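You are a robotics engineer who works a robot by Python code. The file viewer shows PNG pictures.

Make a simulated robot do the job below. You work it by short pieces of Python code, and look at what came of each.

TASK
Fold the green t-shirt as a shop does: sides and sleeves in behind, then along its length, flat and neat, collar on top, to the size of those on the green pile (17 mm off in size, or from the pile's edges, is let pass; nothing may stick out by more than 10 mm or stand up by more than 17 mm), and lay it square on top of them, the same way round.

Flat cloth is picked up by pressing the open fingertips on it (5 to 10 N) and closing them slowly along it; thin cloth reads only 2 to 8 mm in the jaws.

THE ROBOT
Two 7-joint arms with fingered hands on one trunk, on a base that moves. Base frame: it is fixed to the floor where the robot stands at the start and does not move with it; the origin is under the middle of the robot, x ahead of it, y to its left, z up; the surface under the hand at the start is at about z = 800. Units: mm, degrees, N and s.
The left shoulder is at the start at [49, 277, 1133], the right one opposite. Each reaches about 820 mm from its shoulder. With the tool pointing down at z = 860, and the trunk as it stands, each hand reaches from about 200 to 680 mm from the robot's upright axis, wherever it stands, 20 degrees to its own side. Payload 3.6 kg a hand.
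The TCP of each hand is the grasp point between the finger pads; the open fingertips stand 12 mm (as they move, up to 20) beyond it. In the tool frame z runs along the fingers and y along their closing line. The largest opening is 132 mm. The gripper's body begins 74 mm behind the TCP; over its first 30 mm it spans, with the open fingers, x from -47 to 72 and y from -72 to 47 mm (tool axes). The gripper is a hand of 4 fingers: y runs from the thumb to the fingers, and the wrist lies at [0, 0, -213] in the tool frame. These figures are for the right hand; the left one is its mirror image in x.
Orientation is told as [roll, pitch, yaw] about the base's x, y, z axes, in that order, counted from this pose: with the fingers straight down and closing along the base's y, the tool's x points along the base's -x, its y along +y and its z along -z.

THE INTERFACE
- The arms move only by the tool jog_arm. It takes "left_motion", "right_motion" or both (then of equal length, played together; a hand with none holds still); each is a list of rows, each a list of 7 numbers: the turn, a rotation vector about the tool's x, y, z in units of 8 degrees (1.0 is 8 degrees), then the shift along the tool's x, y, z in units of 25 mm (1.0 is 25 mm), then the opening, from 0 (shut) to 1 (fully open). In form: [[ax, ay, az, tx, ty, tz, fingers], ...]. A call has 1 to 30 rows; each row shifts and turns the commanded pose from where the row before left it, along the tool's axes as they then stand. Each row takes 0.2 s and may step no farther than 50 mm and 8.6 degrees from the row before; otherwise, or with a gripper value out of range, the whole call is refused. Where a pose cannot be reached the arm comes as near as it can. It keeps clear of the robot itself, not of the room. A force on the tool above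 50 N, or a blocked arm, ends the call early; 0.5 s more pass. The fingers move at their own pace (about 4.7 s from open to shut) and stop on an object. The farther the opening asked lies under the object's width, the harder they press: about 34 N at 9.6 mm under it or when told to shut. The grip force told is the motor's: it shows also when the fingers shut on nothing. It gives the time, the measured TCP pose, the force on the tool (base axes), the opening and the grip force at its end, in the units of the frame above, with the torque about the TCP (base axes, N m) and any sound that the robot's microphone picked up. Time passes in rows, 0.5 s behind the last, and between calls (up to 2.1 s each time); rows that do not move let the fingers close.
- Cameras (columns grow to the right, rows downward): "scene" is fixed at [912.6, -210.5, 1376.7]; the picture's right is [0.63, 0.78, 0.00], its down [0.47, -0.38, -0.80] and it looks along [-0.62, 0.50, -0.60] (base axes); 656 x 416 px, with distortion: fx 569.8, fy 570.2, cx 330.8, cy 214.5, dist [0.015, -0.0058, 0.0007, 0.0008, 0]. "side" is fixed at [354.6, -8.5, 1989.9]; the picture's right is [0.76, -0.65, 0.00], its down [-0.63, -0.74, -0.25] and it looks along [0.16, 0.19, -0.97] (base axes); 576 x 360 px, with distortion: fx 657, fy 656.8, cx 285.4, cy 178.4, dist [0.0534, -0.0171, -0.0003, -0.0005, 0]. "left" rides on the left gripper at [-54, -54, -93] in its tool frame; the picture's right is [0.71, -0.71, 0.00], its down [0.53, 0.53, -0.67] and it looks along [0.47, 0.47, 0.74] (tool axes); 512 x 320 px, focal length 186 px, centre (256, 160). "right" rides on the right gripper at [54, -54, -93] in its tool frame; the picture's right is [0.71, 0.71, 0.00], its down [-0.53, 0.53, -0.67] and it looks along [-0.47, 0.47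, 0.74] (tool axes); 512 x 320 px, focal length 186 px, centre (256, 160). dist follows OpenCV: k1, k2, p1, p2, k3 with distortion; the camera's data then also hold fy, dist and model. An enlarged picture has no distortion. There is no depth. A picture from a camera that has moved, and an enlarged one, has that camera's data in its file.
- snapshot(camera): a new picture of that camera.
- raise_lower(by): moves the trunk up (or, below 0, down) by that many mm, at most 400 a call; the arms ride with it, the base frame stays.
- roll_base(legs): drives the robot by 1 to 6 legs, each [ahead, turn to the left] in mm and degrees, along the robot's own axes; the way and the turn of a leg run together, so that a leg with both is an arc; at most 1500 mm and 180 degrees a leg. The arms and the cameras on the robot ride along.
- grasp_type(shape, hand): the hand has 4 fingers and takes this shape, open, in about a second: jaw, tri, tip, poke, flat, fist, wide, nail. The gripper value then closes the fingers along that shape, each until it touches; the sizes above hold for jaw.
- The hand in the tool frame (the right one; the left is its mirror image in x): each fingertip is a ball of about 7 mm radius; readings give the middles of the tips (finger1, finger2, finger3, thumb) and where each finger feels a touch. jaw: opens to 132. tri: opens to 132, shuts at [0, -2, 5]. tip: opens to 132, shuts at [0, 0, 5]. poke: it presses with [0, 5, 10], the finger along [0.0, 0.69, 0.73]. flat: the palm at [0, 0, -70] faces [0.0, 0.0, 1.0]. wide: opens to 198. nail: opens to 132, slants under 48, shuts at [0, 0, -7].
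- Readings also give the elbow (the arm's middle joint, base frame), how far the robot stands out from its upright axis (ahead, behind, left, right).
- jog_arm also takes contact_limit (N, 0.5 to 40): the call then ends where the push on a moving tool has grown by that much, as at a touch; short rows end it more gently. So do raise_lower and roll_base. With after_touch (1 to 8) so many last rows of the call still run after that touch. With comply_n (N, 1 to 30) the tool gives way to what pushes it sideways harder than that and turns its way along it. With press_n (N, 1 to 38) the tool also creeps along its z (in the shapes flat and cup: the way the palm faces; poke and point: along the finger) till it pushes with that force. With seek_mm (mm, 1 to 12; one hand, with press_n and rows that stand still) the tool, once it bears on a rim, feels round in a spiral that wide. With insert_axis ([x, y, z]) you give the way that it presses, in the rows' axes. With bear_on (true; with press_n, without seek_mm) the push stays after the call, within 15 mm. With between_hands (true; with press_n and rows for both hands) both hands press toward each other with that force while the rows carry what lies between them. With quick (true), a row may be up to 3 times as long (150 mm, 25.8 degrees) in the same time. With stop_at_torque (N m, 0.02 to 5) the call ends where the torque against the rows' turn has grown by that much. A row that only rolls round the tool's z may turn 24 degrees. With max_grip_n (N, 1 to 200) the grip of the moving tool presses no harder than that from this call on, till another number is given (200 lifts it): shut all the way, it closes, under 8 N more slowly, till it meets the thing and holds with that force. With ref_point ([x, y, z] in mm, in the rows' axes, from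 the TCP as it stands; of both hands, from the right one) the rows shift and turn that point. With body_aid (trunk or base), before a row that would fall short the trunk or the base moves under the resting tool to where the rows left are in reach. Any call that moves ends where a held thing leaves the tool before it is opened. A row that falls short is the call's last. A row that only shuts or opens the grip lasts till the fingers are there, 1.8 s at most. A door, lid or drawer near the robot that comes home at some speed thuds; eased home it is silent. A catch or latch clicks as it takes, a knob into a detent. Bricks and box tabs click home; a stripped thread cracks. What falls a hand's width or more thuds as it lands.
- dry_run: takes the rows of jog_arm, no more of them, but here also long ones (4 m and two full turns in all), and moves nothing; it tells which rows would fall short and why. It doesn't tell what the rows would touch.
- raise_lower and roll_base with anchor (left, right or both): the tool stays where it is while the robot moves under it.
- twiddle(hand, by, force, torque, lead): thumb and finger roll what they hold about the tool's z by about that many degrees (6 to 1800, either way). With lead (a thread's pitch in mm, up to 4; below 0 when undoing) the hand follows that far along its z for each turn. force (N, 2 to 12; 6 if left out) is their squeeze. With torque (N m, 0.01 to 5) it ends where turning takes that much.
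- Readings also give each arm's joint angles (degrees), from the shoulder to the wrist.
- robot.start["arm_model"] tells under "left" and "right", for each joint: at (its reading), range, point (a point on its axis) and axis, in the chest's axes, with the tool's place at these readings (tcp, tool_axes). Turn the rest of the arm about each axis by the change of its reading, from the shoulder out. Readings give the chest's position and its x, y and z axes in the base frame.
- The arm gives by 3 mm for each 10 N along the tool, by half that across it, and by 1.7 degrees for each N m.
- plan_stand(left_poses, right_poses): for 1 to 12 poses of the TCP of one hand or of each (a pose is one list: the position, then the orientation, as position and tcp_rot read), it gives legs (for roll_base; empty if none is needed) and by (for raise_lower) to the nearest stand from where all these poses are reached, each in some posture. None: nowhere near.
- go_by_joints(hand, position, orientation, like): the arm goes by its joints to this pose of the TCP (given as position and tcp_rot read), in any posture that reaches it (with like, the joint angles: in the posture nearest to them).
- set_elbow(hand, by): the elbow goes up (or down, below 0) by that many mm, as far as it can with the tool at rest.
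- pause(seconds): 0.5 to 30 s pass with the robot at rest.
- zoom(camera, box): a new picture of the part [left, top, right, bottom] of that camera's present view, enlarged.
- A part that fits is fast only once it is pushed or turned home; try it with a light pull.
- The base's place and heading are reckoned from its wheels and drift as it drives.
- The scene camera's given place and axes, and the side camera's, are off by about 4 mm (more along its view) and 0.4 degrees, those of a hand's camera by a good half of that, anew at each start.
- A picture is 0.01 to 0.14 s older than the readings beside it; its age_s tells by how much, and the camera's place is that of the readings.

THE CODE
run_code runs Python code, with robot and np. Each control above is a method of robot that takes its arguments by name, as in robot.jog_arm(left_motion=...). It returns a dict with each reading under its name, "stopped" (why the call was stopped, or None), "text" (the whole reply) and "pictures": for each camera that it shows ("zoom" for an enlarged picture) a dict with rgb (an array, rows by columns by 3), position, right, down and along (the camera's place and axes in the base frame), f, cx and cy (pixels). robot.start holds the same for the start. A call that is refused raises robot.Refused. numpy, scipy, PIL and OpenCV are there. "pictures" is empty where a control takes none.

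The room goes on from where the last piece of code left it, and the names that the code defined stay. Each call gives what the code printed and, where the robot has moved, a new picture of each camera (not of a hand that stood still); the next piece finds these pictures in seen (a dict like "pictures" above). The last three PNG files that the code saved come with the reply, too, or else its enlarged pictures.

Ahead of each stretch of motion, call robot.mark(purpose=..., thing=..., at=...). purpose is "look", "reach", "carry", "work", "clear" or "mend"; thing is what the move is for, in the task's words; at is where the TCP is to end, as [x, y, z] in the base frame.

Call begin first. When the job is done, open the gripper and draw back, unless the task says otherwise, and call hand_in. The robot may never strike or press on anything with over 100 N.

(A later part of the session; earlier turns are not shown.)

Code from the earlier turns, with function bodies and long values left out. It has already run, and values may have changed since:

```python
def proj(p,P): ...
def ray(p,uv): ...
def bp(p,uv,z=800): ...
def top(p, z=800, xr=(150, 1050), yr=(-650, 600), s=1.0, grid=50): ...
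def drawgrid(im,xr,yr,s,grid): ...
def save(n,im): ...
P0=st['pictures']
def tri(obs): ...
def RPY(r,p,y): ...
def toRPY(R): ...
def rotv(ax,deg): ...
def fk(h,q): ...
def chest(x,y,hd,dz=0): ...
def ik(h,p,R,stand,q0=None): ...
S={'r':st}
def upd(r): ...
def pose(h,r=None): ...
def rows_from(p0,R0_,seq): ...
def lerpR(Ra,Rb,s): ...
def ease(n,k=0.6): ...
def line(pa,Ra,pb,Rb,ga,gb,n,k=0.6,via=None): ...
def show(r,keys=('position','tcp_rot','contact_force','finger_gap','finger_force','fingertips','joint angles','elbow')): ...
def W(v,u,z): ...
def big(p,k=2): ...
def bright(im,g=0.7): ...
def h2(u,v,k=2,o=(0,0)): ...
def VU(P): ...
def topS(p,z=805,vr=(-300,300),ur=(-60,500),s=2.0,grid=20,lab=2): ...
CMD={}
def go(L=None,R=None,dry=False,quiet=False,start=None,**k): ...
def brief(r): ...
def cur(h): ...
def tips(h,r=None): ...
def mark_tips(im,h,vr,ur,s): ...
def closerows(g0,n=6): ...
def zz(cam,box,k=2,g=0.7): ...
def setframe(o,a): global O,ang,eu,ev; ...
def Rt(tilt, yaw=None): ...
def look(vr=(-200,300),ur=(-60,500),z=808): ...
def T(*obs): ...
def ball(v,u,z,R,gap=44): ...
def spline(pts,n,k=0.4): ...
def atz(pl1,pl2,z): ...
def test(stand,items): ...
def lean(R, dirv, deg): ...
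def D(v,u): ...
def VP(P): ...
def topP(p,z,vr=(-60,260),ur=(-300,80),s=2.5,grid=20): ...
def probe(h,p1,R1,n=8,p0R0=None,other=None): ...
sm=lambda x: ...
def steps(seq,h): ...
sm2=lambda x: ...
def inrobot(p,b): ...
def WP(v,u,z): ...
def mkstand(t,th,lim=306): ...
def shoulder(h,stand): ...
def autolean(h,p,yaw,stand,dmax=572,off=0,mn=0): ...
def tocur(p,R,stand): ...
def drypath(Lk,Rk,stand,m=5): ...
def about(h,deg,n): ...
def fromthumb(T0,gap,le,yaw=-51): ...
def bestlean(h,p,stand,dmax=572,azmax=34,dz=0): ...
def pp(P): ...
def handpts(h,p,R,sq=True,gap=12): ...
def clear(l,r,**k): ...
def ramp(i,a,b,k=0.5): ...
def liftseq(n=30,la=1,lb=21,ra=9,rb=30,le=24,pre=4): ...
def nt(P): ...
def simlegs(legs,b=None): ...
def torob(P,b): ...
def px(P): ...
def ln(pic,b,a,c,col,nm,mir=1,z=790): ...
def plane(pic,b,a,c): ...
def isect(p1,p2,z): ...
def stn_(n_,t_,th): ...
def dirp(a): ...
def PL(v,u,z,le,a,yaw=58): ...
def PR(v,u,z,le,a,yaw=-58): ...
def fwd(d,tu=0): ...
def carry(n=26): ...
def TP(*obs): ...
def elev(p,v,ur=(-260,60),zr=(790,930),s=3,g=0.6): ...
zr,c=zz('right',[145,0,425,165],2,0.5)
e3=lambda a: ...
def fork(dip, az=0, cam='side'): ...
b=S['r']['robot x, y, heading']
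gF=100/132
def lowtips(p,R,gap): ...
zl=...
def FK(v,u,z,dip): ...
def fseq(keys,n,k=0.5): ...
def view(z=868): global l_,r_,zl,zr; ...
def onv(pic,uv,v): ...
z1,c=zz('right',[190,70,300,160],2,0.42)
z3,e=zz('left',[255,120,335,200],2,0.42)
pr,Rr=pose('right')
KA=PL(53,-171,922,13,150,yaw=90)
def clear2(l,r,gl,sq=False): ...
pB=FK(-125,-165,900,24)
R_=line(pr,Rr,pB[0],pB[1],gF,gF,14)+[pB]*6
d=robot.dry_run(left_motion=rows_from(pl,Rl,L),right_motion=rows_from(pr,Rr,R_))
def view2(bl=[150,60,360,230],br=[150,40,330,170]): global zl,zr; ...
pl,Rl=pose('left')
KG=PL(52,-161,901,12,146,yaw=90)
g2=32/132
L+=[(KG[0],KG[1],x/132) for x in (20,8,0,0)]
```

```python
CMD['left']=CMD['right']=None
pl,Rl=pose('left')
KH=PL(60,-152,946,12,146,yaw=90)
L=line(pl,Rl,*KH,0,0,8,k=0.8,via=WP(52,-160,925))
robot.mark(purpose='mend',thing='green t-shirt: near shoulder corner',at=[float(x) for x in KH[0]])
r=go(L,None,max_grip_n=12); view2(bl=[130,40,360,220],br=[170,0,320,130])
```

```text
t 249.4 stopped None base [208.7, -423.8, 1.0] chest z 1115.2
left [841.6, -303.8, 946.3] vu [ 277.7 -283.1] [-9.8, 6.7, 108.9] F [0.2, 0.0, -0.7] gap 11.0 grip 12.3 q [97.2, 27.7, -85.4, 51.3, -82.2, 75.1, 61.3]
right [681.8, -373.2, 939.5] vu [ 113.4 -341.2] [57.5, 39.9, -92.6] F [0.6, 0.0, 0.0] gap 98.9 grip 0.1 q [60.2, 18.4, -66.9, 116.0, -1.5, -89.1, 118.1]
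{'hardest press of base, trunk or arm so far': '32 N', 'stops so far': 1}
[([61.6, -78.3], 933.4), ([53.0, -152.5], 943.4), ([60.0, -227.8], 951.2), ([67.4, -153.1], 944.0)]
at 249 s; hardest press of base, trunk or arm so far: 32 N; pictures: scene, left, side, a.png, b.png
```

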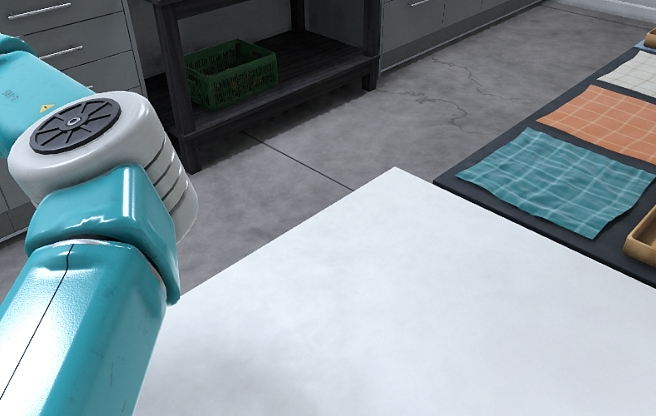

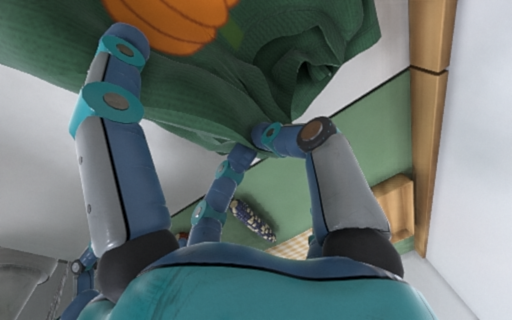

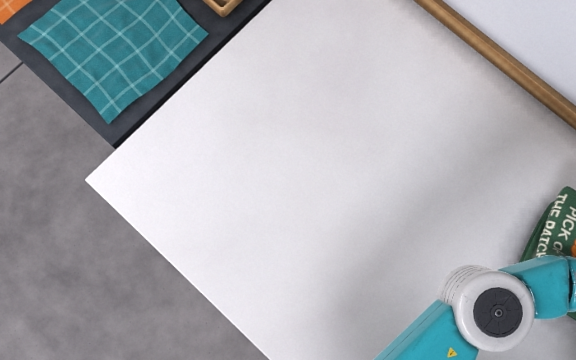

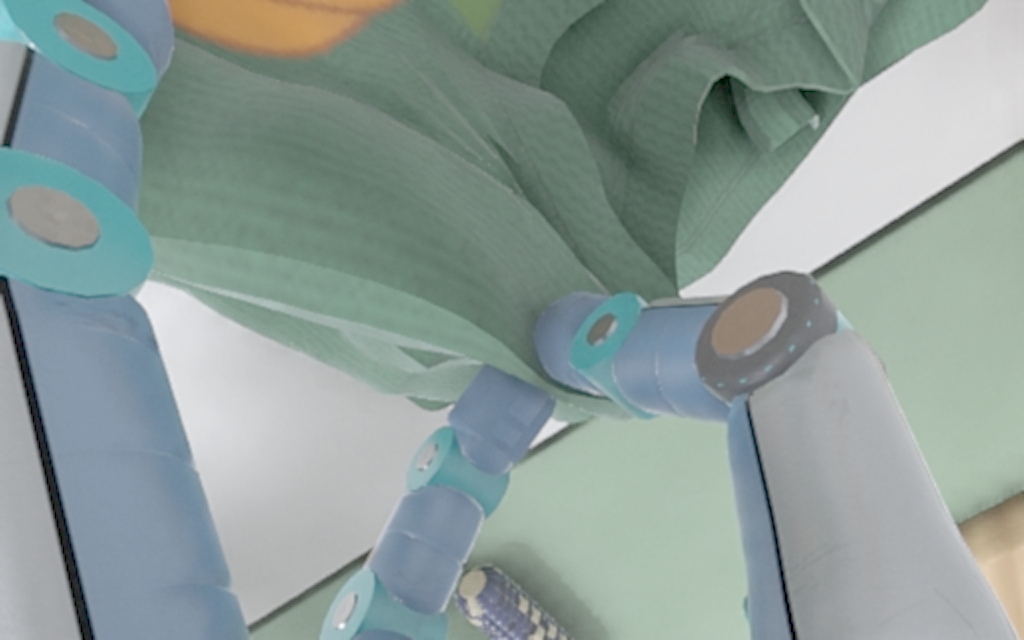

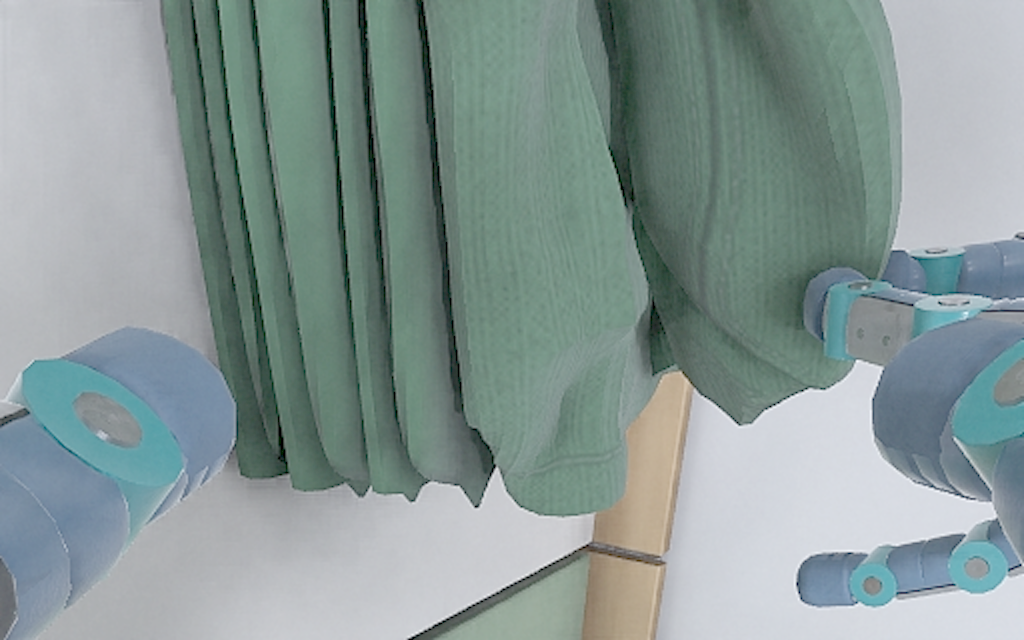

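```python
for nm,uv in (('fold lower u-100',(432,20)),('fold lower',(455,250)),('fold lower2',(465,410)),('top sil a',(580,20)),('top sil b',(635,220)),('top sil c',(650,290)),('top sil d',(625,430)),('hem end',(570,515)),('hem end top',(625,480))):
    print(nm,[(v,onv(zr,uv,v)) for v in (0,15,30,45,60)])
print('hem edge from left cam',[(z,[VP(bp(zl,h2(*uv),z))[0].round().tolist() for uv in ((190,300),(300,355),(415,397),(570,420))]) for z in (862,872,882)])
z5,c=zz('right',[200,0,290,70],2,0.42); z6,e=zz('right',[210,50,290,115],2,0.42); save('a.png',np.vstack([c,e]))
z7,f=zz('side',[500,230,576,330],2,0.5); save('b.png',f)
```

```text
fold lower u-100 [(0, (-97, 859)), (15, (-98, 850)), (30, (-98, 841)), (45, (-99, 832)), (60, (-100, 823))]
fold lower [(0, (-136, 861)), (15, (-139, 852)), (30, (-143, 843)), (45, (-146, 834)), (60, (-150, 825))]
fold lower2 [(0, (-170, 860)), (15, (-176, 852)), (30, (-182, 843)), (45, (-188, 834)), (60, (-195, 825))]
top sil a [(0, (-97, 890)), (15, (-97, 883)), (30, (-98, 877)), (45, (-98, 870)), (60, (-99, 863))]
top sil b [(0, (-127, 902)), (15, (-130, 897)), (30, (-133, 891)), (45, (-135, 885)), (60, (-138, 880))]
top sil c [(0, (-139, 906)), (15, (-143, 901)), (30, (-147, 896)), (45, (-150, 890)), (60, (-154, 885))]
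top sil d [(0, (-168, 902)), (15, (-174, 897)), (30, (-180, 891)), (45, (-186, 885)), (60, (-192, 880))]
hem end [(0, (-192, 889)), (15, (-200, 882)), (30, (-207, 875)), (45, (-215, 869)), (60, (-223, 862))]
hem end top [(0, (-180, 903)), (15, (-187, 897)), (30, (-194, 892)), (45, (-201, 886)), (60, (-208, 880))]
hem edge from left cam [(862, [[-10.0, -105.0], [-8.0, -137.0], [-1.0, -174.0], [23.0, -224.0]]), (872, [[-4.0, -104.0], [-2.0, -134.0], [5.0, -169.0], [27.0, -216.0]]), (882, [[2.0, -103.0], [4.0, -132.0], [10.0, -164.0], [31.0, -209.0]])]
at 249 s; hardest press of base, trunk or arm so far: 32 N; pictures: a.png, b.png
```

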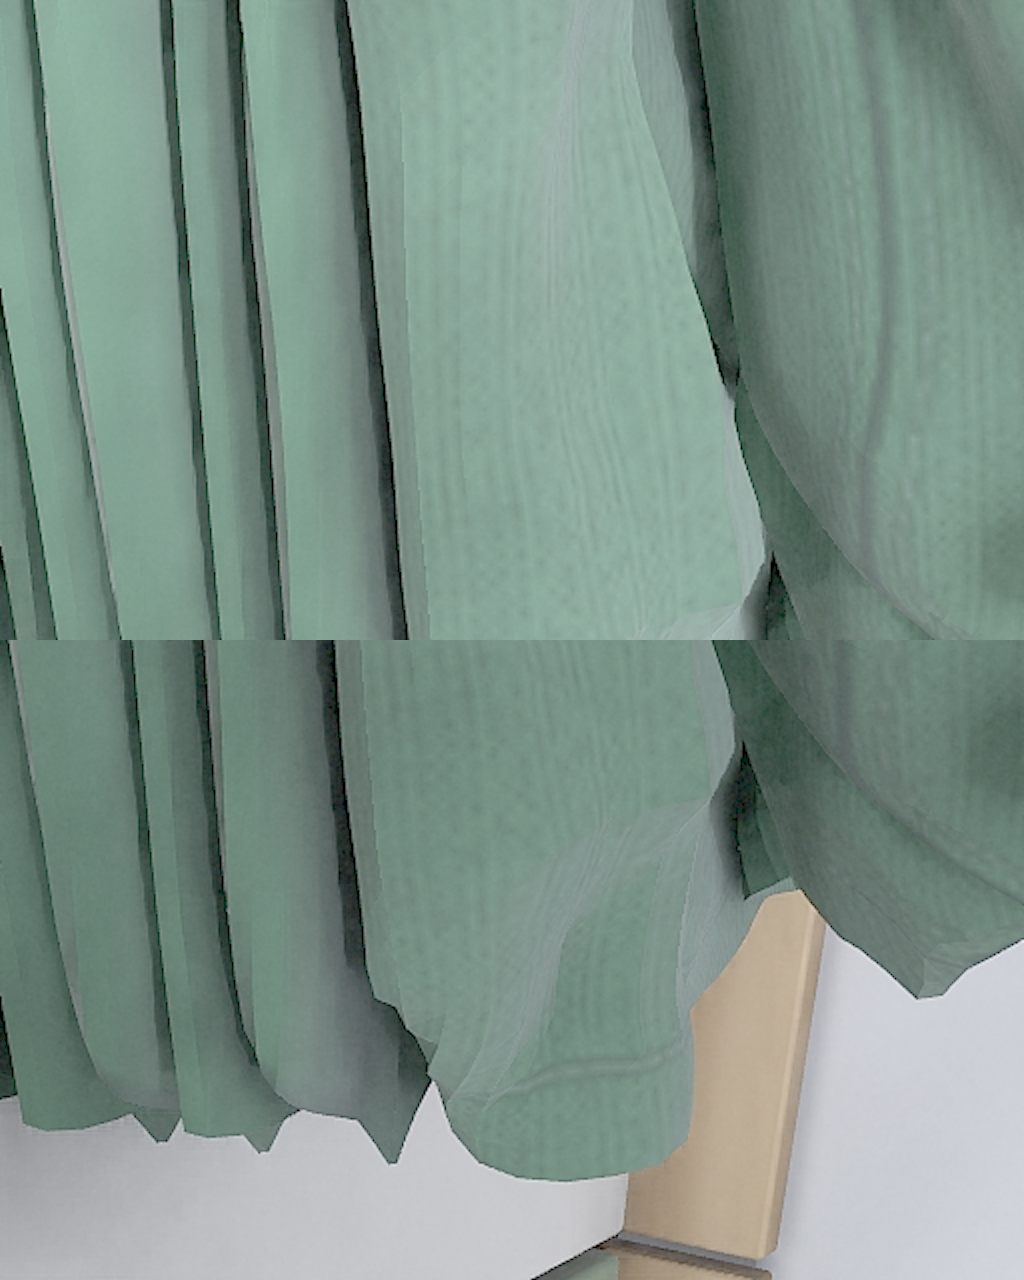

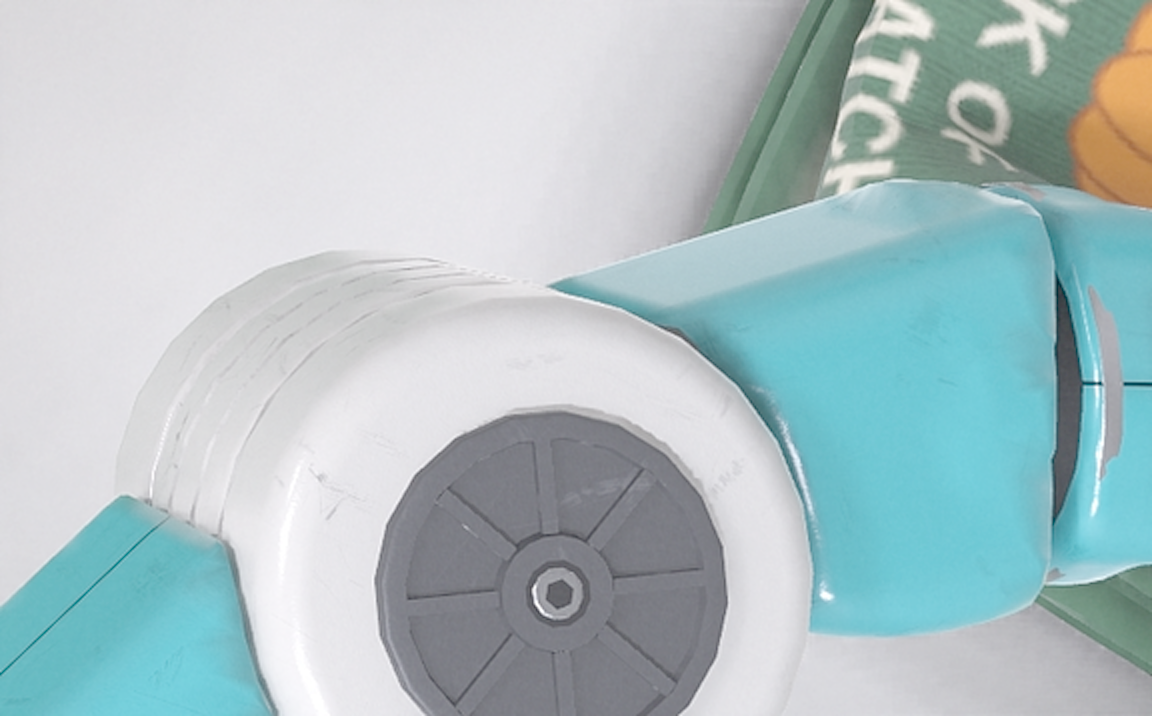

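```python
print(type(P0),list(P0.keys()) if isinstance(P0,dict) else None)
p0=P0['side'] if 'side' in P0 else P0
im=top(p0,803,(330,1000),(-250,550),1.25,50); save('a.png',bright(im,0.8))
```

```text
<class 'dict'> ['scene', 'right', 'left', 'side']
at 249 s; hardest press of base, trunk or arm so far: 32 N; pictures: a.png
```

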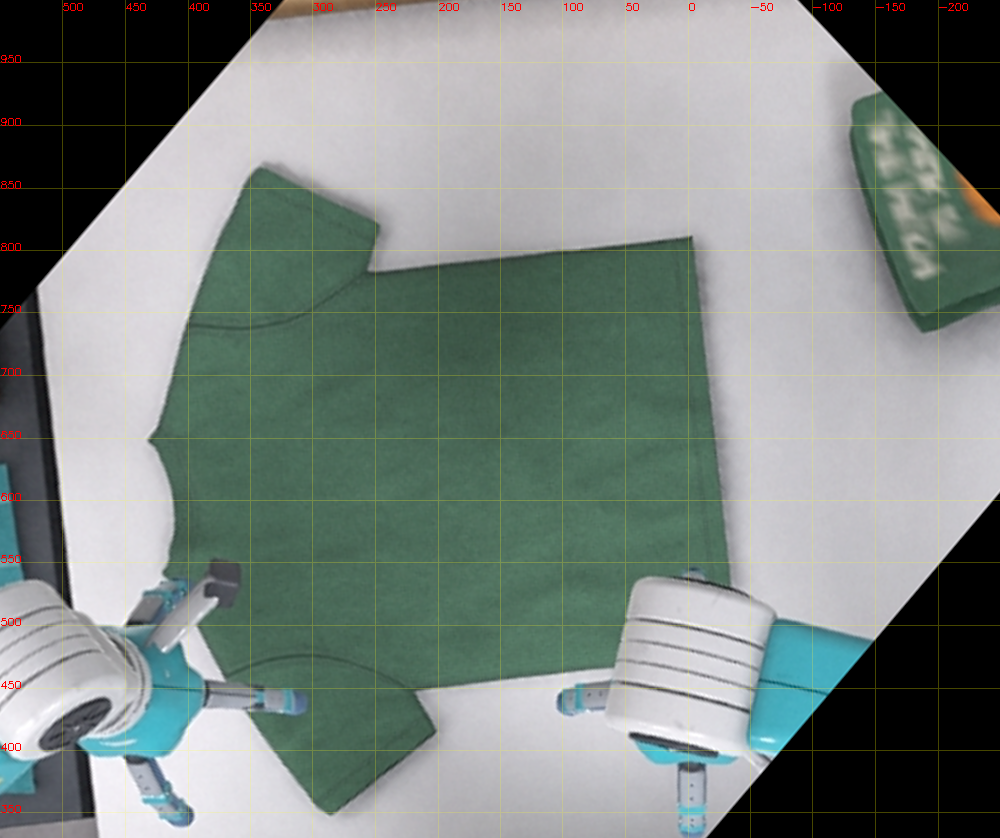

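```python
CMD['left']=CMD['right']=None
pl,Rl=pose('left'); pr,Rr=pose('right')
print(bestlean('left',WP(94,-124,962),b))
KH=PL(94,-124,962,15,150,yaw=90)
L=line(pl,Rl,*KH,0,0,10,k=0.8,via=WP(72,-142,962))
# the right hand comes nearer and higher on its way in, camera toward the flap
tl=np.array(S['r']['right_fingertips']); mid=(tl[2]+tl[3])/2
pB=FK(-50,-165,905,32)
R_=line(pr,Rr,pB[0],pB[1],gF,gF,10,k=0.8)
print([clear2(a,c,11,True) for a,c in zip(L,R_)])
robot.mark(purpose='mend',thing='green t-shirt: near flap of the lower half',at=[float(x) for x in pB[0]])
r=go(L,R_,max_grip_n=12); view2(bl=[110,20,360,220],br=[120,0,340,170])
```

```text
(np.float64(14.0), 150)
[78, 73, 66, 59, 51, 43, 37, 33, 29, 28]
t 251.9 stopped None base [208.7, -423.8, 1.0] chest z 1115.4
left [864.7, -264.8, 961.7] vu [ 303.5 -245.8] [-12.8, 7.5, 108.6] F [0.4, -0.4, -0.2] gap 11.0 grip 12.3 q [98.0, 30.9, -87.4, 49.2, -80.9, 72.9, 56.3]
right [757.1, -346.5, 941.3] vu [ 190.4 -319.8] [48.4, 36.8, -98.5] F [0.3, 0.4, 0.1] gap 98.9 grip 0.0 q [67.0, 14.3, -60.1, 96.2, 12.6, -79.4, 111.3]
{'hardest press of base, trunk or arm so far': '32 N', 'stops so far': 1}
[([97.0, -49.5], 947.8), ([87.9, -123.5], 958.5), ([94.6, -198.6], 967.6), ([102.3, -124.0], 959.8)]
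at 252 s; hardest press of base, trunk or arm so far: 32 N; pictures: scene, right, left, side, a.png, b.png
```

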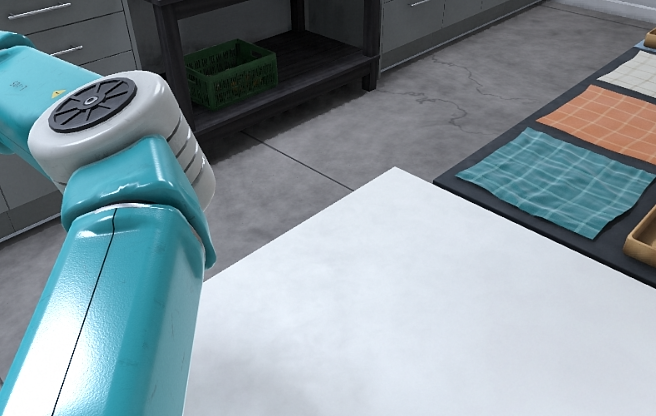

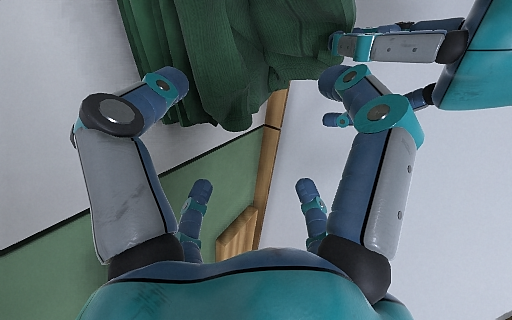

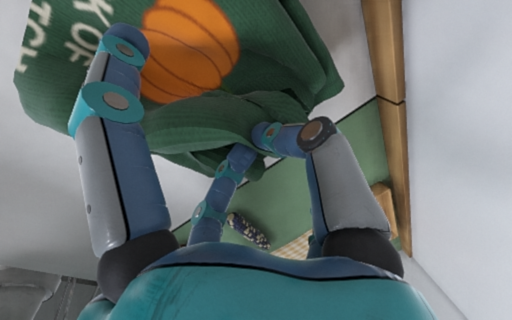

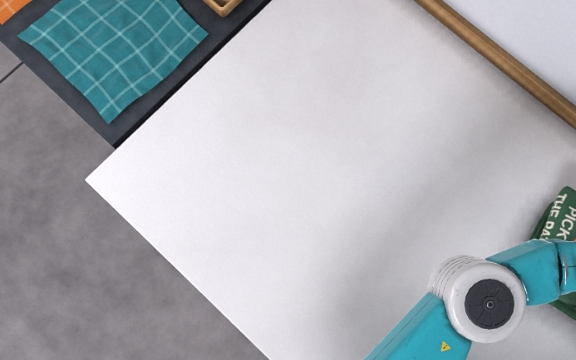

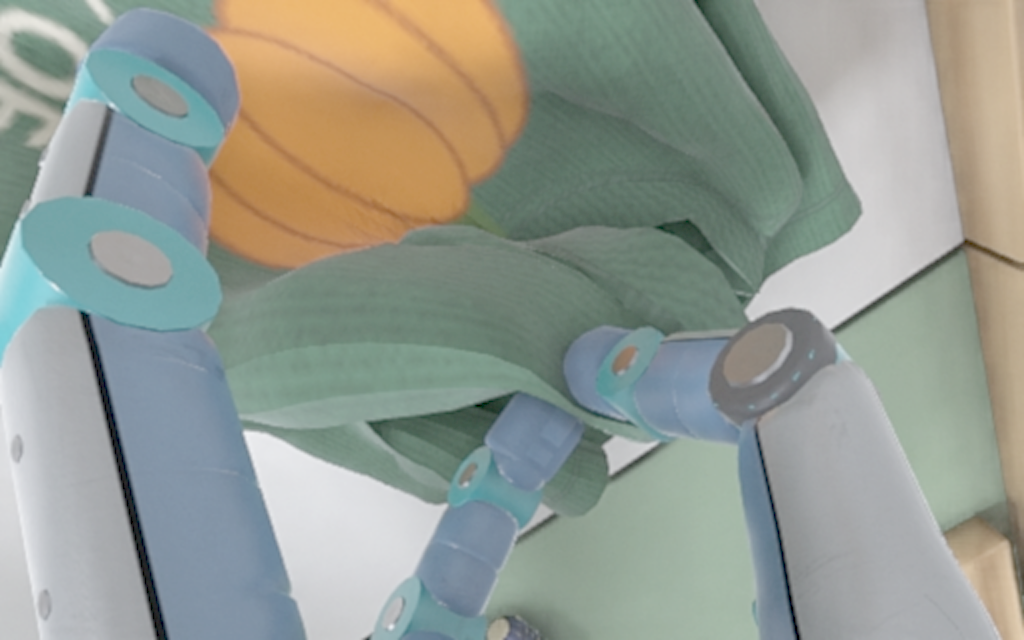

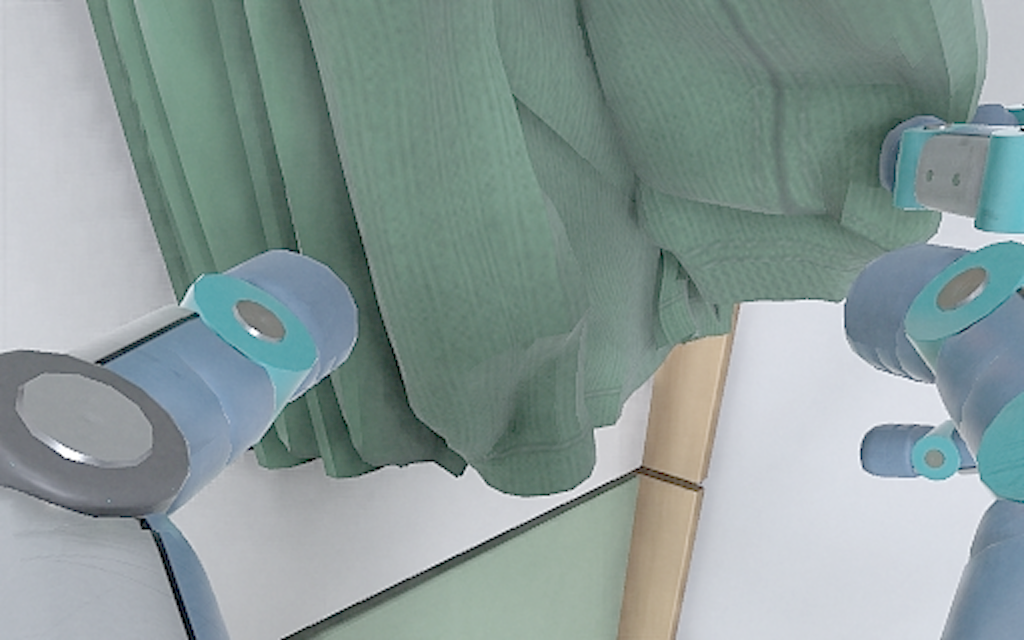

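```python
z5,c=zz('right',[215,70,300,140],2,0.4); z6,e=zz('right',[205,0,290,75],2,0.4); save('a.png',np.vstack([e,c]))
z7,f=zz('left',[170,130,290,190],2,0.4); save('b.png',f)
r_=robot.snapshot(camera='right')['pictures']['right']; print(VP(r_['position']),r_['position'][2],VP(zl['position']),zl['position'][2])
save('c.png',topP(zr,868,(-30,150),(-240,-70),5.5,10))
```

```text
[[-111.2  -89.6]] 989.9 [[128.  -57.6]] 1056.1
at 252 s; hardest press of base, trunk or arm so far: 32 N; pictures: a.png, b.png, c.png
```

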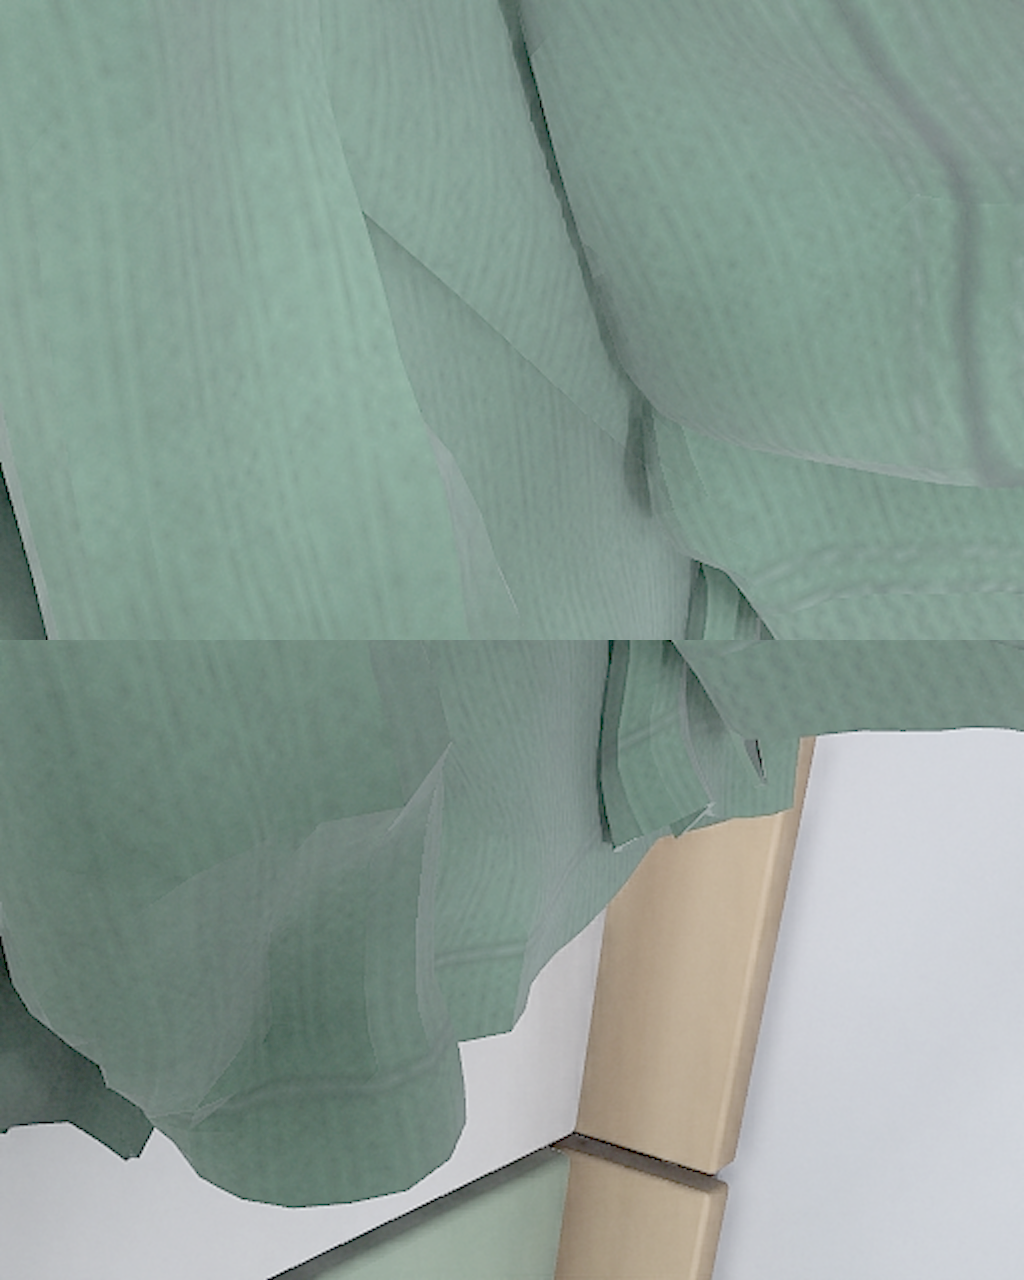

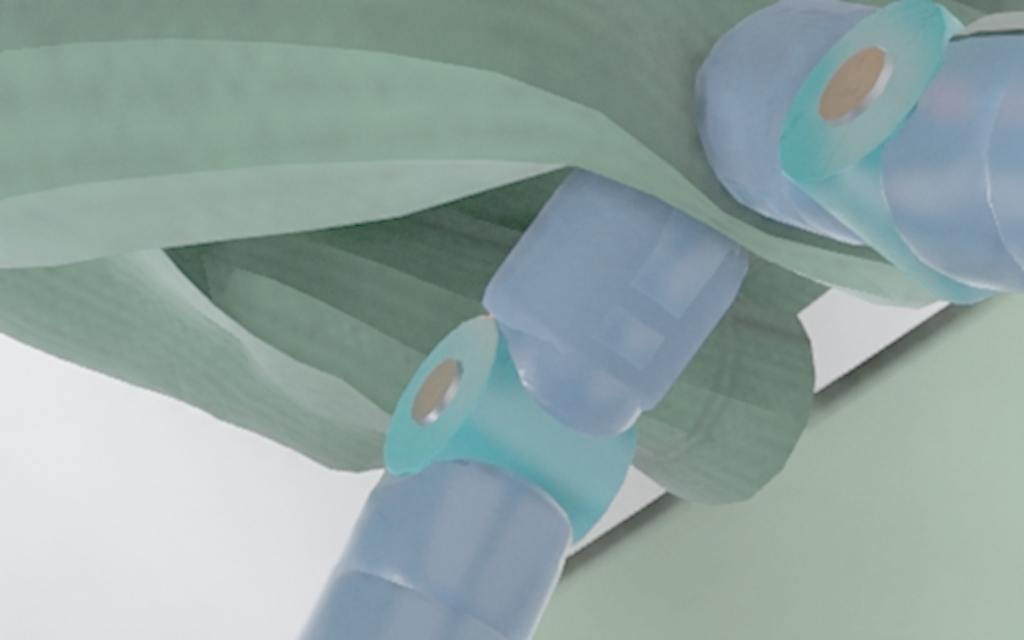

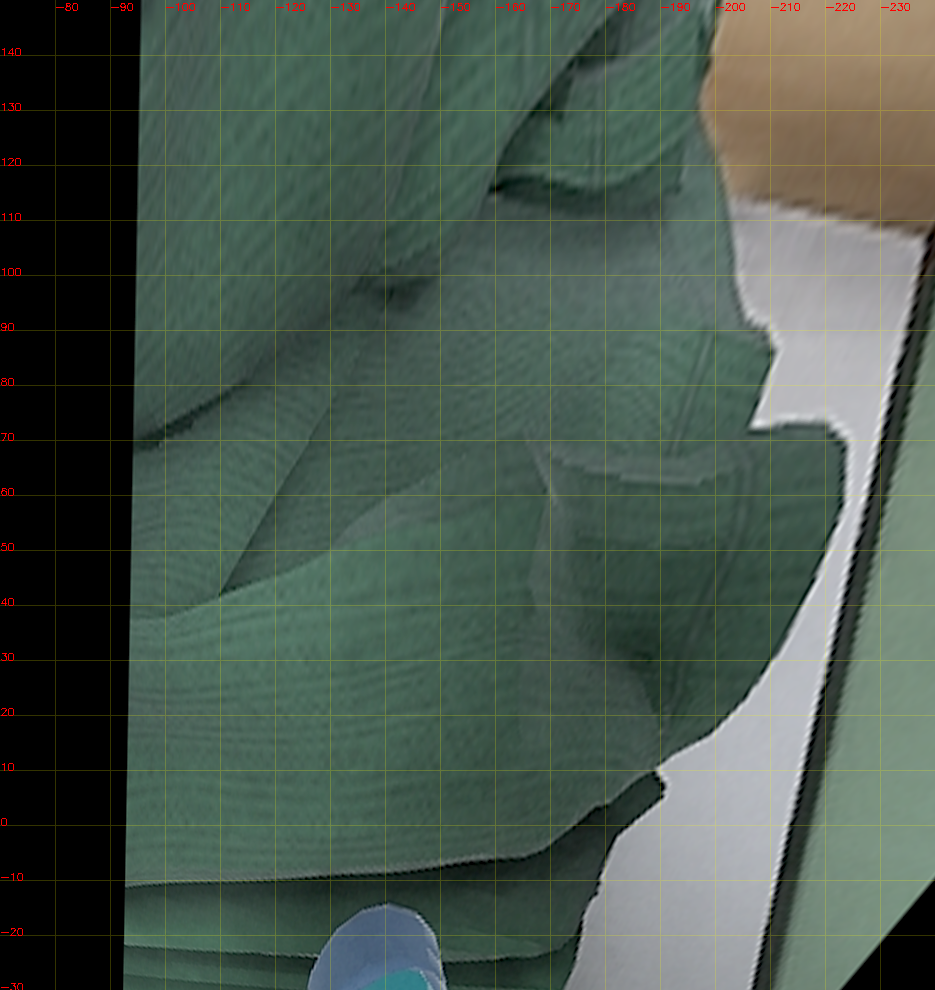

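```python
print('stitch inner',TP((z5,(425,432)),(z7,(738,385))),'hem top',TP((z5,(466,470)),(z7,(800,455))),'hem outer',TP((z5,(330,566)),(z7,(725,503))))
for z in (878,885): print(z,'ridge by left',[VP(bp(z7,h2(*uv),z))[0].round().tolist() for uv in ((160,250),(260,345),(385,420))],'inner side',[VP(bp(z7,h2(*uv),z))[0].round().tolist() for uv in ((800,315),(812,390))])
KH2=PL(100,-102,972,14,152,yaw=122)
print(bestlean('left',KH2[0],b))
for nm,K,gap in (('grasp',PR(36,-188,880,42,188,yaw=-90),30),('up',PR(45,-186,905,52,188,yaw=-90),6),('over',PR(68,-186,900,55,188,yaw=-90),6),('down',PR(52,-188,874,44,188,yaw=-90),6)):
    a,ra=handpts('left',*KH2,sq=True,gap=11); c,rc=handpts('right',*K,sq=gap<10,gap=gap)
    dd=np.linalg.norm(a[:,None]-c[None],axis=2)-ra[:,None]-rc[None]; i=np.argsort(c[:,2]-rc)[:3]
    w=K[0]-213*K[1][:,2]-shoulder('right',b)
    print(nm,round(dd.min()),int(np.linalg.norm(w)),int(np.degrees(np.arctan2(w[1],w[0]))-b[2]),[(VP(c[j])[0].round().tolist(),int(c[j,2]-rc[j])) for j in i])
```

```text
stitch inner ([48.7, -198.2], 879.2, [(2.0, 3.6), (-2.3, -2.7)]) hem top ([49.2, -204.8], 887.4, [(10.0, 15.3), (-10.0, -12.1)]) hem outer ([30.6, -211.1], 878.3, [(8.0, 12.1), (-7.2, -8.9)])
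878 ridge by left [[22.0, -119.0], [16.0, -138.0], [14.0, -160.0]] inner side [[63.0, -199.0], [54.0, -211.0]]
885 ridge by left [[26.0, -116.0], [20.0, -135.0], [19.0, -156.0]] inner side [[65.0, -194.0], [57.0, -205.0]]
(np.float64(13.0), 151)
grasp 64 535 31 [([0.0, -188.0], 857), ([0.0, -188.0], 857), ([8.0, -188.0], 857)]
up 55 520 32 [([-16.0, -188.0], 880), ([-16.0, -188.0], 880), ([-4.0, -187.0], 882)]
over 48 539 31 [([8.0, -188.0], 872), ([8.0, -188.0], 872), ([20.0, -187.0], 875)]
down 61 548 31 [([58.0, -262.0], 855), ([26.0, -188.0], 858), ([26.0, -188.0], 858)]
at 252 s; hardest press of base, trunk or arm so far: 32 N; pictures: none, as the robot has not moved
```

```python
import inspect
zr,c=zz('right',[70,0,400,260],2,0.55); save('a.png',c)
zs=robot.zoom(camera='scene',box=[0,0,656,416])['pictures']['zoom']
sc=robot.snapshot(camera='scene')['pictures']['scene']
print(proj(sc,WP(90,-100,880)))
sd=robot.snapshot(camera='side')['pictures']['side']
print(proj(sd,WP(90,-100,880)))
l_=robot.snapshot(camera='left')['pictures']['left']
save('b.png',bright(big(l_,2),0.6))
save('c.png',bright(big(sd,2),0.7))
```

```text
[215.16471218 908.63743485]
[603.10240199 259.38286429]
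at 252 s; hardest press of base, trunk or arm so far: 32 N; pictures: a.png, b.png, c.png
```

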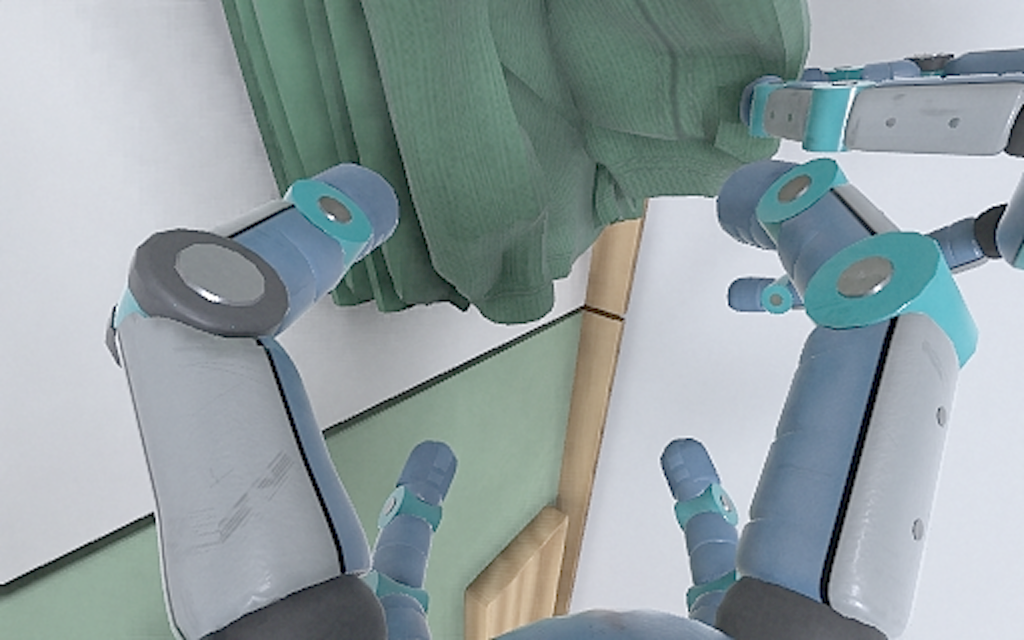

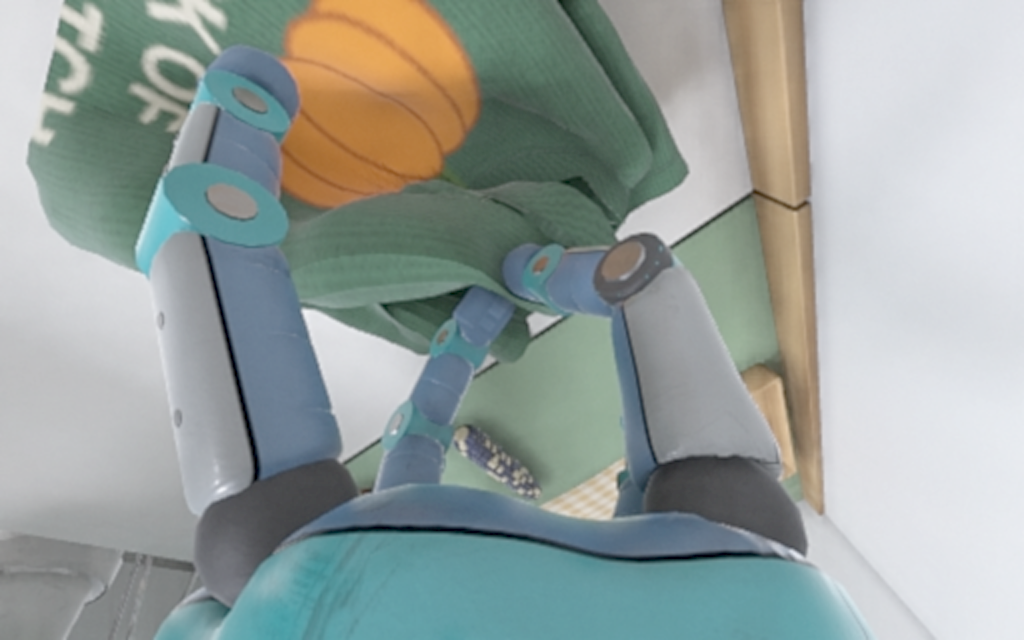

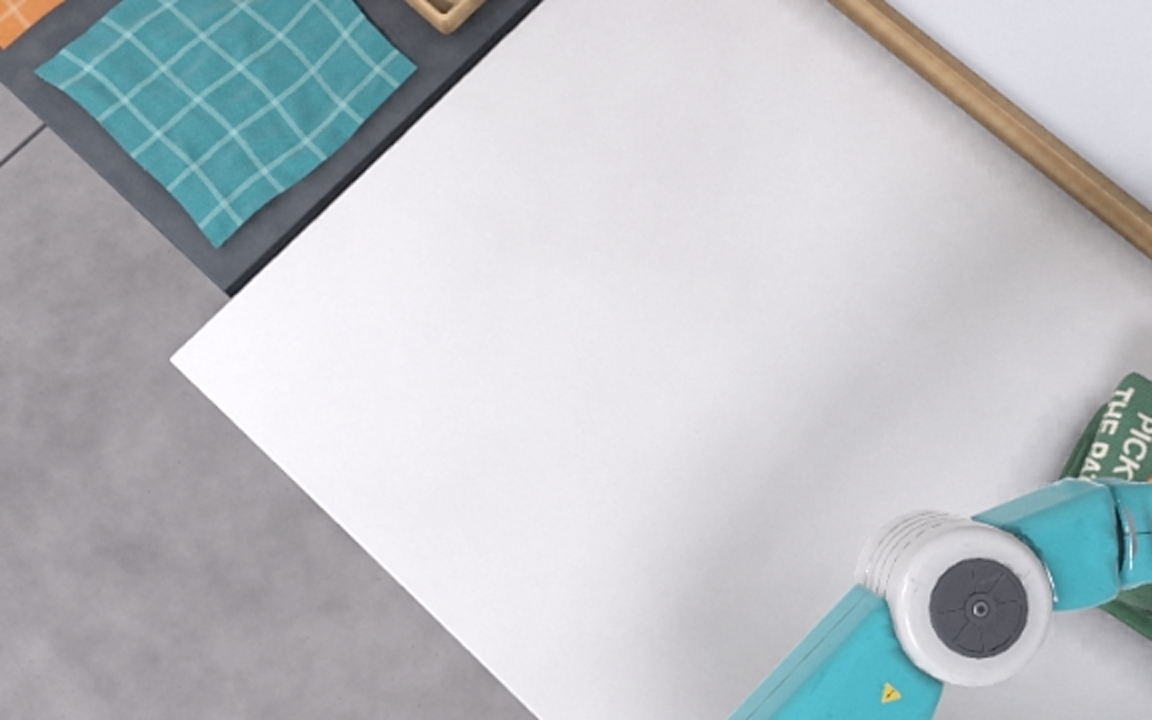

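```python
zr,c=zz('right',[150,20,330,150],2,0.55); save('a.png',c)
print(zr['position'],VP(zr['position']),zr['right'],zr['down'],zr['along'])
r_=robot.snapshot(camera='right')['pictures']['right']
save('b.png',bright(big(r_,2),0.55))
for nm in ['KH2']:
    print(nm, nm in globals())
```

```text
[ 659.1 -301.6  989.9] [[-111.2  -89.6]] [0.5005 0.1757 0.8477] [-0.2859 -0.8907  0.3534] [ 0.8171 -0.4192 -0.3957]
KH2 True
at 252 s; hardest press of base, trunk or arm so far: 32 N; pictures: a.png, b.png
```

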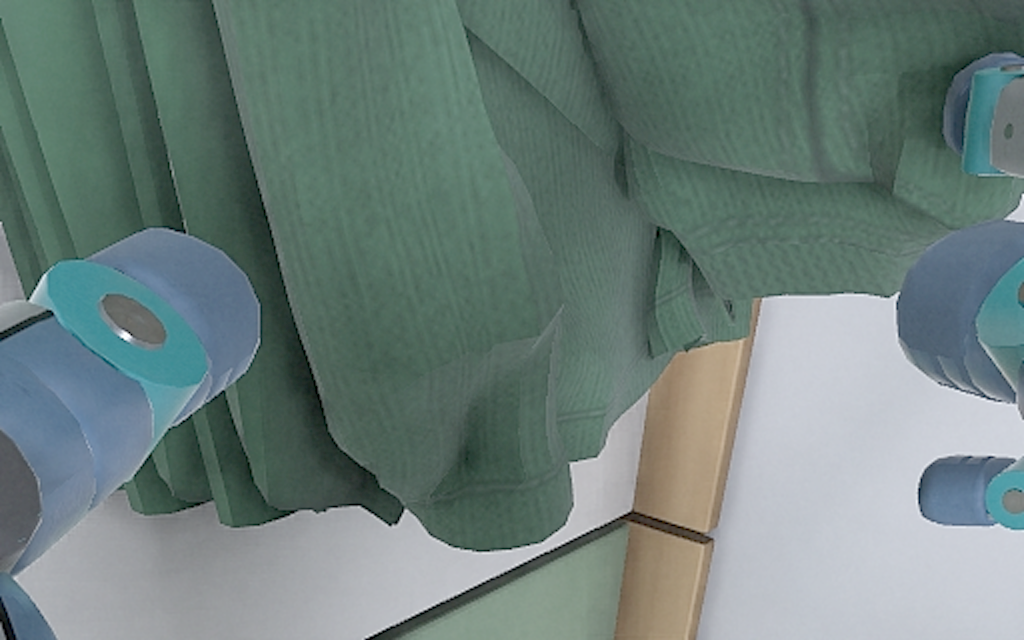

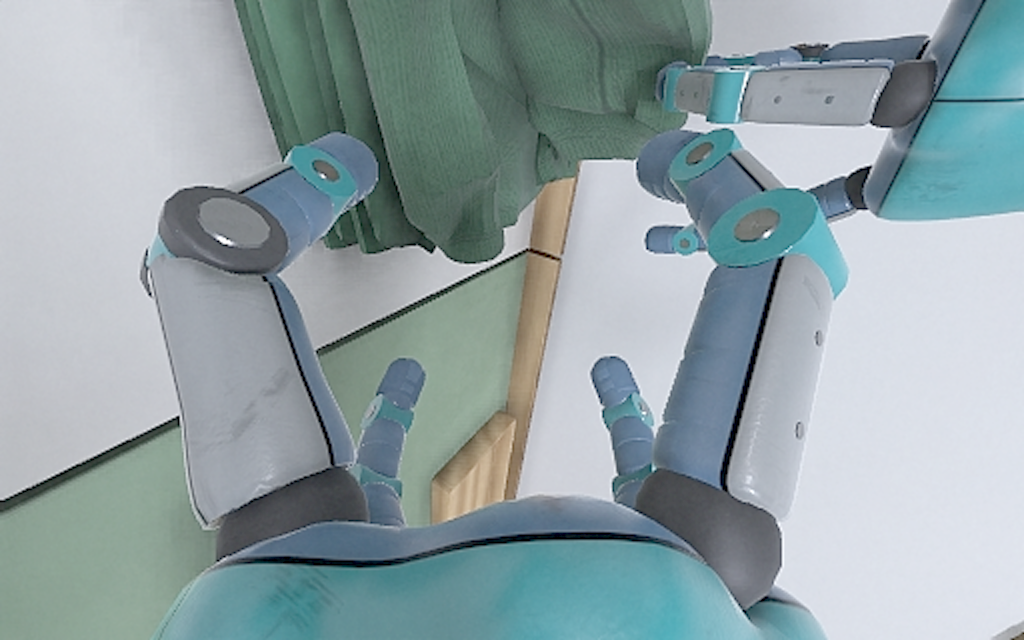

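```python
CMD['left']=CMD['right']=None
pl,Rl=pose('left'); pr,Rr=pose('right')
PG=PR(5,-186,925,42,188,yaw=-90)
n=12
Ls=line(pl,Rl,*KH2,0,0,n); Rs=line(pr,Rr,*PG,gF,0.35,n,via=WP(-40,-180,945))
print(steps(Ls,'left'),steps(Rs,'right'))
go(Ls,Rs,dry=True)
print([clear(l,r,sq=False,gap=60) for l,r in zip(Ls,Rs)])
print(VP(pr),pr)
for (p,R,g) in Rs[::2]+[Rs[-1]]:
    P,rad=handpts('right',p,R,sq=False,gap=g*132)
    i=np.argmin(P[:,2]-rad); print(VP(P[i]),round(P[i,2]-rad[i]), 'maxv',VP(P)[:,0].max())
```

```text
(np.float64(3.5), np.float64(2.7)) (np.float64(5.0), np.float64(7.0))
every row is in reach
left fingertips at the last pose, as now bent (base frame): [[806.0, -197.0, 952.0], [858.0, -248.0, 969.0], [919.0, -289.0, 984.0], [867.0, -237.0, 970.0]]
right fingertips at the last pose, as now bent (base frame): [[783.0, -299.0, 927.0], [845.0, -340.0, 959.0], [825.0, -405.0, 916.0], [764.0, -364.0, 884.0]]
[np.float64(16.3), np.float64(17.8), np.float64(20.1), np.float64(23.3), np.float64(27.6), np.float64(32.8), np.float64(37.6), np.float64(41.5), np.float64(40.4), np.float64(36.5), np.float64(33.4), np.float64(31.3)]
[[ -33.8 -164.7]] [ 757.1 -346.5  941.3]
[[ -76.8 -236.1]] 883 maxv -6.8
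[[ -72.6 -246.9]] 890 maxv -9.0
[[-109.4 -137.8]] 897 maxv -4.3
[[-102.3 -158.1]] 898 maxv 4.0
[[ -89.3 -174.4]] 898 maxv 14.4
[[ -41.  -183.7]] 897 maxv 24.8
[[ -36.5 -185.8]] 897 maxv 28.7
at 252 s; hardest press of base, trunk or arm so far: 32 N; pictures: scene, side
```

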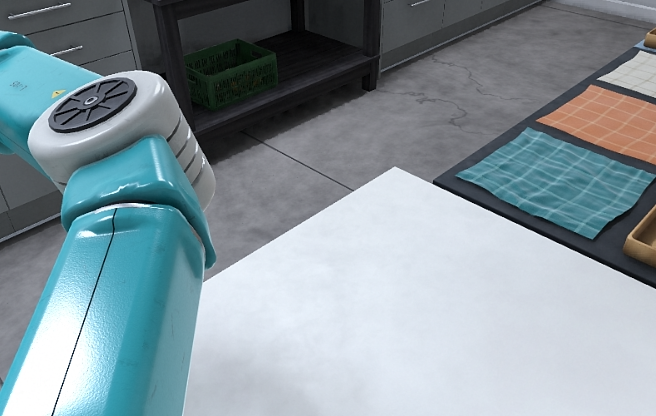

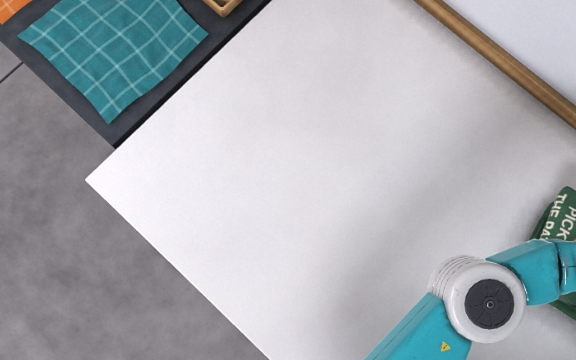

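```python
def clr(l,r,sql=True,gl=12,sqr=False,gr=60):
    a,ra=handpts('left',l[0],l[1],sq=sql,gap=gl); b_,rb=handpts('right',r[0],r[1],sq=sqr,gap=gr)
    d=np.linalg.norm(a[:,None]-b_[None],axis=2)-ra[:,None]-rb[None]; return round(float(d.min()),1)
print(clr((pl,Rl),(pr,Rr),gr=132))
print([clr(l,r,gr=132) for l,r in zip(Ls,Rs)])
P,rad=handpts('right',pr,Rr,sq=False,gap=132)
for i in [0,12,24,36]: print(VP(P[i]),P[i,2].round())
```

```text
29.0
[30.9, 33.5, 36.1, 39.2, 42.8, 46.8, 51.2, 55.7, 54.1, 50.1, 47.4, 45.3]
[[  -5.1 -213.8]] 981.0
[[ -5.3 -96.8]] 1004.0
[[ -57.4 -115.5]] 898.0
[[ -77.5 -232.5]] 889.0
at 252 s; hardest press of base, trunk or arm so far: 32 N; pictures: none, as the robot has not moved
```

```python
robot.mark(purpose='mend',thing='rolled near hem flap of the green t-shirt',at=[float(x) for x in PG[0]])
r=upd(robot.grasp_type(shape='tip',hand='right'))
CMD['left']=CMD['right']=None
pl,Rl=pose('left'); pr,Rr=pose('right')
n=12
Ls=line(pl,Rl,*KH2,0,0,n); Rs=line(pr,Rr,*PG,0.3,0.3,n,via=WP(-40,-180,945))
r=go(Ls,Rs)
zr,c=zz('right',[120,20,400,240],2,0.55); save('a.png',c)
r_=robot.snapshot(camera='right')['pictures']['right']; save('b.png',bright(big(r_,2),0.55))
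l_=robot.snapshot(camera='left')['pictures']['left']; save('c.png',bright(big(l_,2),0.55))
print(VP(zr['position']),zr['position'])
```

```text
t 256.3 stopped None base [208.7, -423.8, 1.0] chest z 1114.6
left [862.1, -242.9, 972.1] vu [ 302.4 -223.8] [-7.3, 12.3, 140.8] F [0.3, -0.5, -0.8] gap 11.0 grip 11.9 q [99.0, 34.1, -88.4, 51.3, -79.9, 73.9, 87.4]
right [800.8, -353.5, 924.6] vu [ 233.5 -329.8] [41.8, 5.3, -68.5] F [0.6, 0.1, 0.2] gap 39.4 grip 0.0 q [80.0, 18.9, -66.0, 79.3, 45.0, -66.1, 61.2]
{'hardest press of base, trunk or arm so far': '32 N', 'stops so far': 1}
[[ -97.9 -139.7]] [ 688.4 -344.4  962.2]
at 256 s; hardest press of base, trunk or arm so far: 32 N; pictures: scene, right, left, side, a.png, b.png, c.png
```

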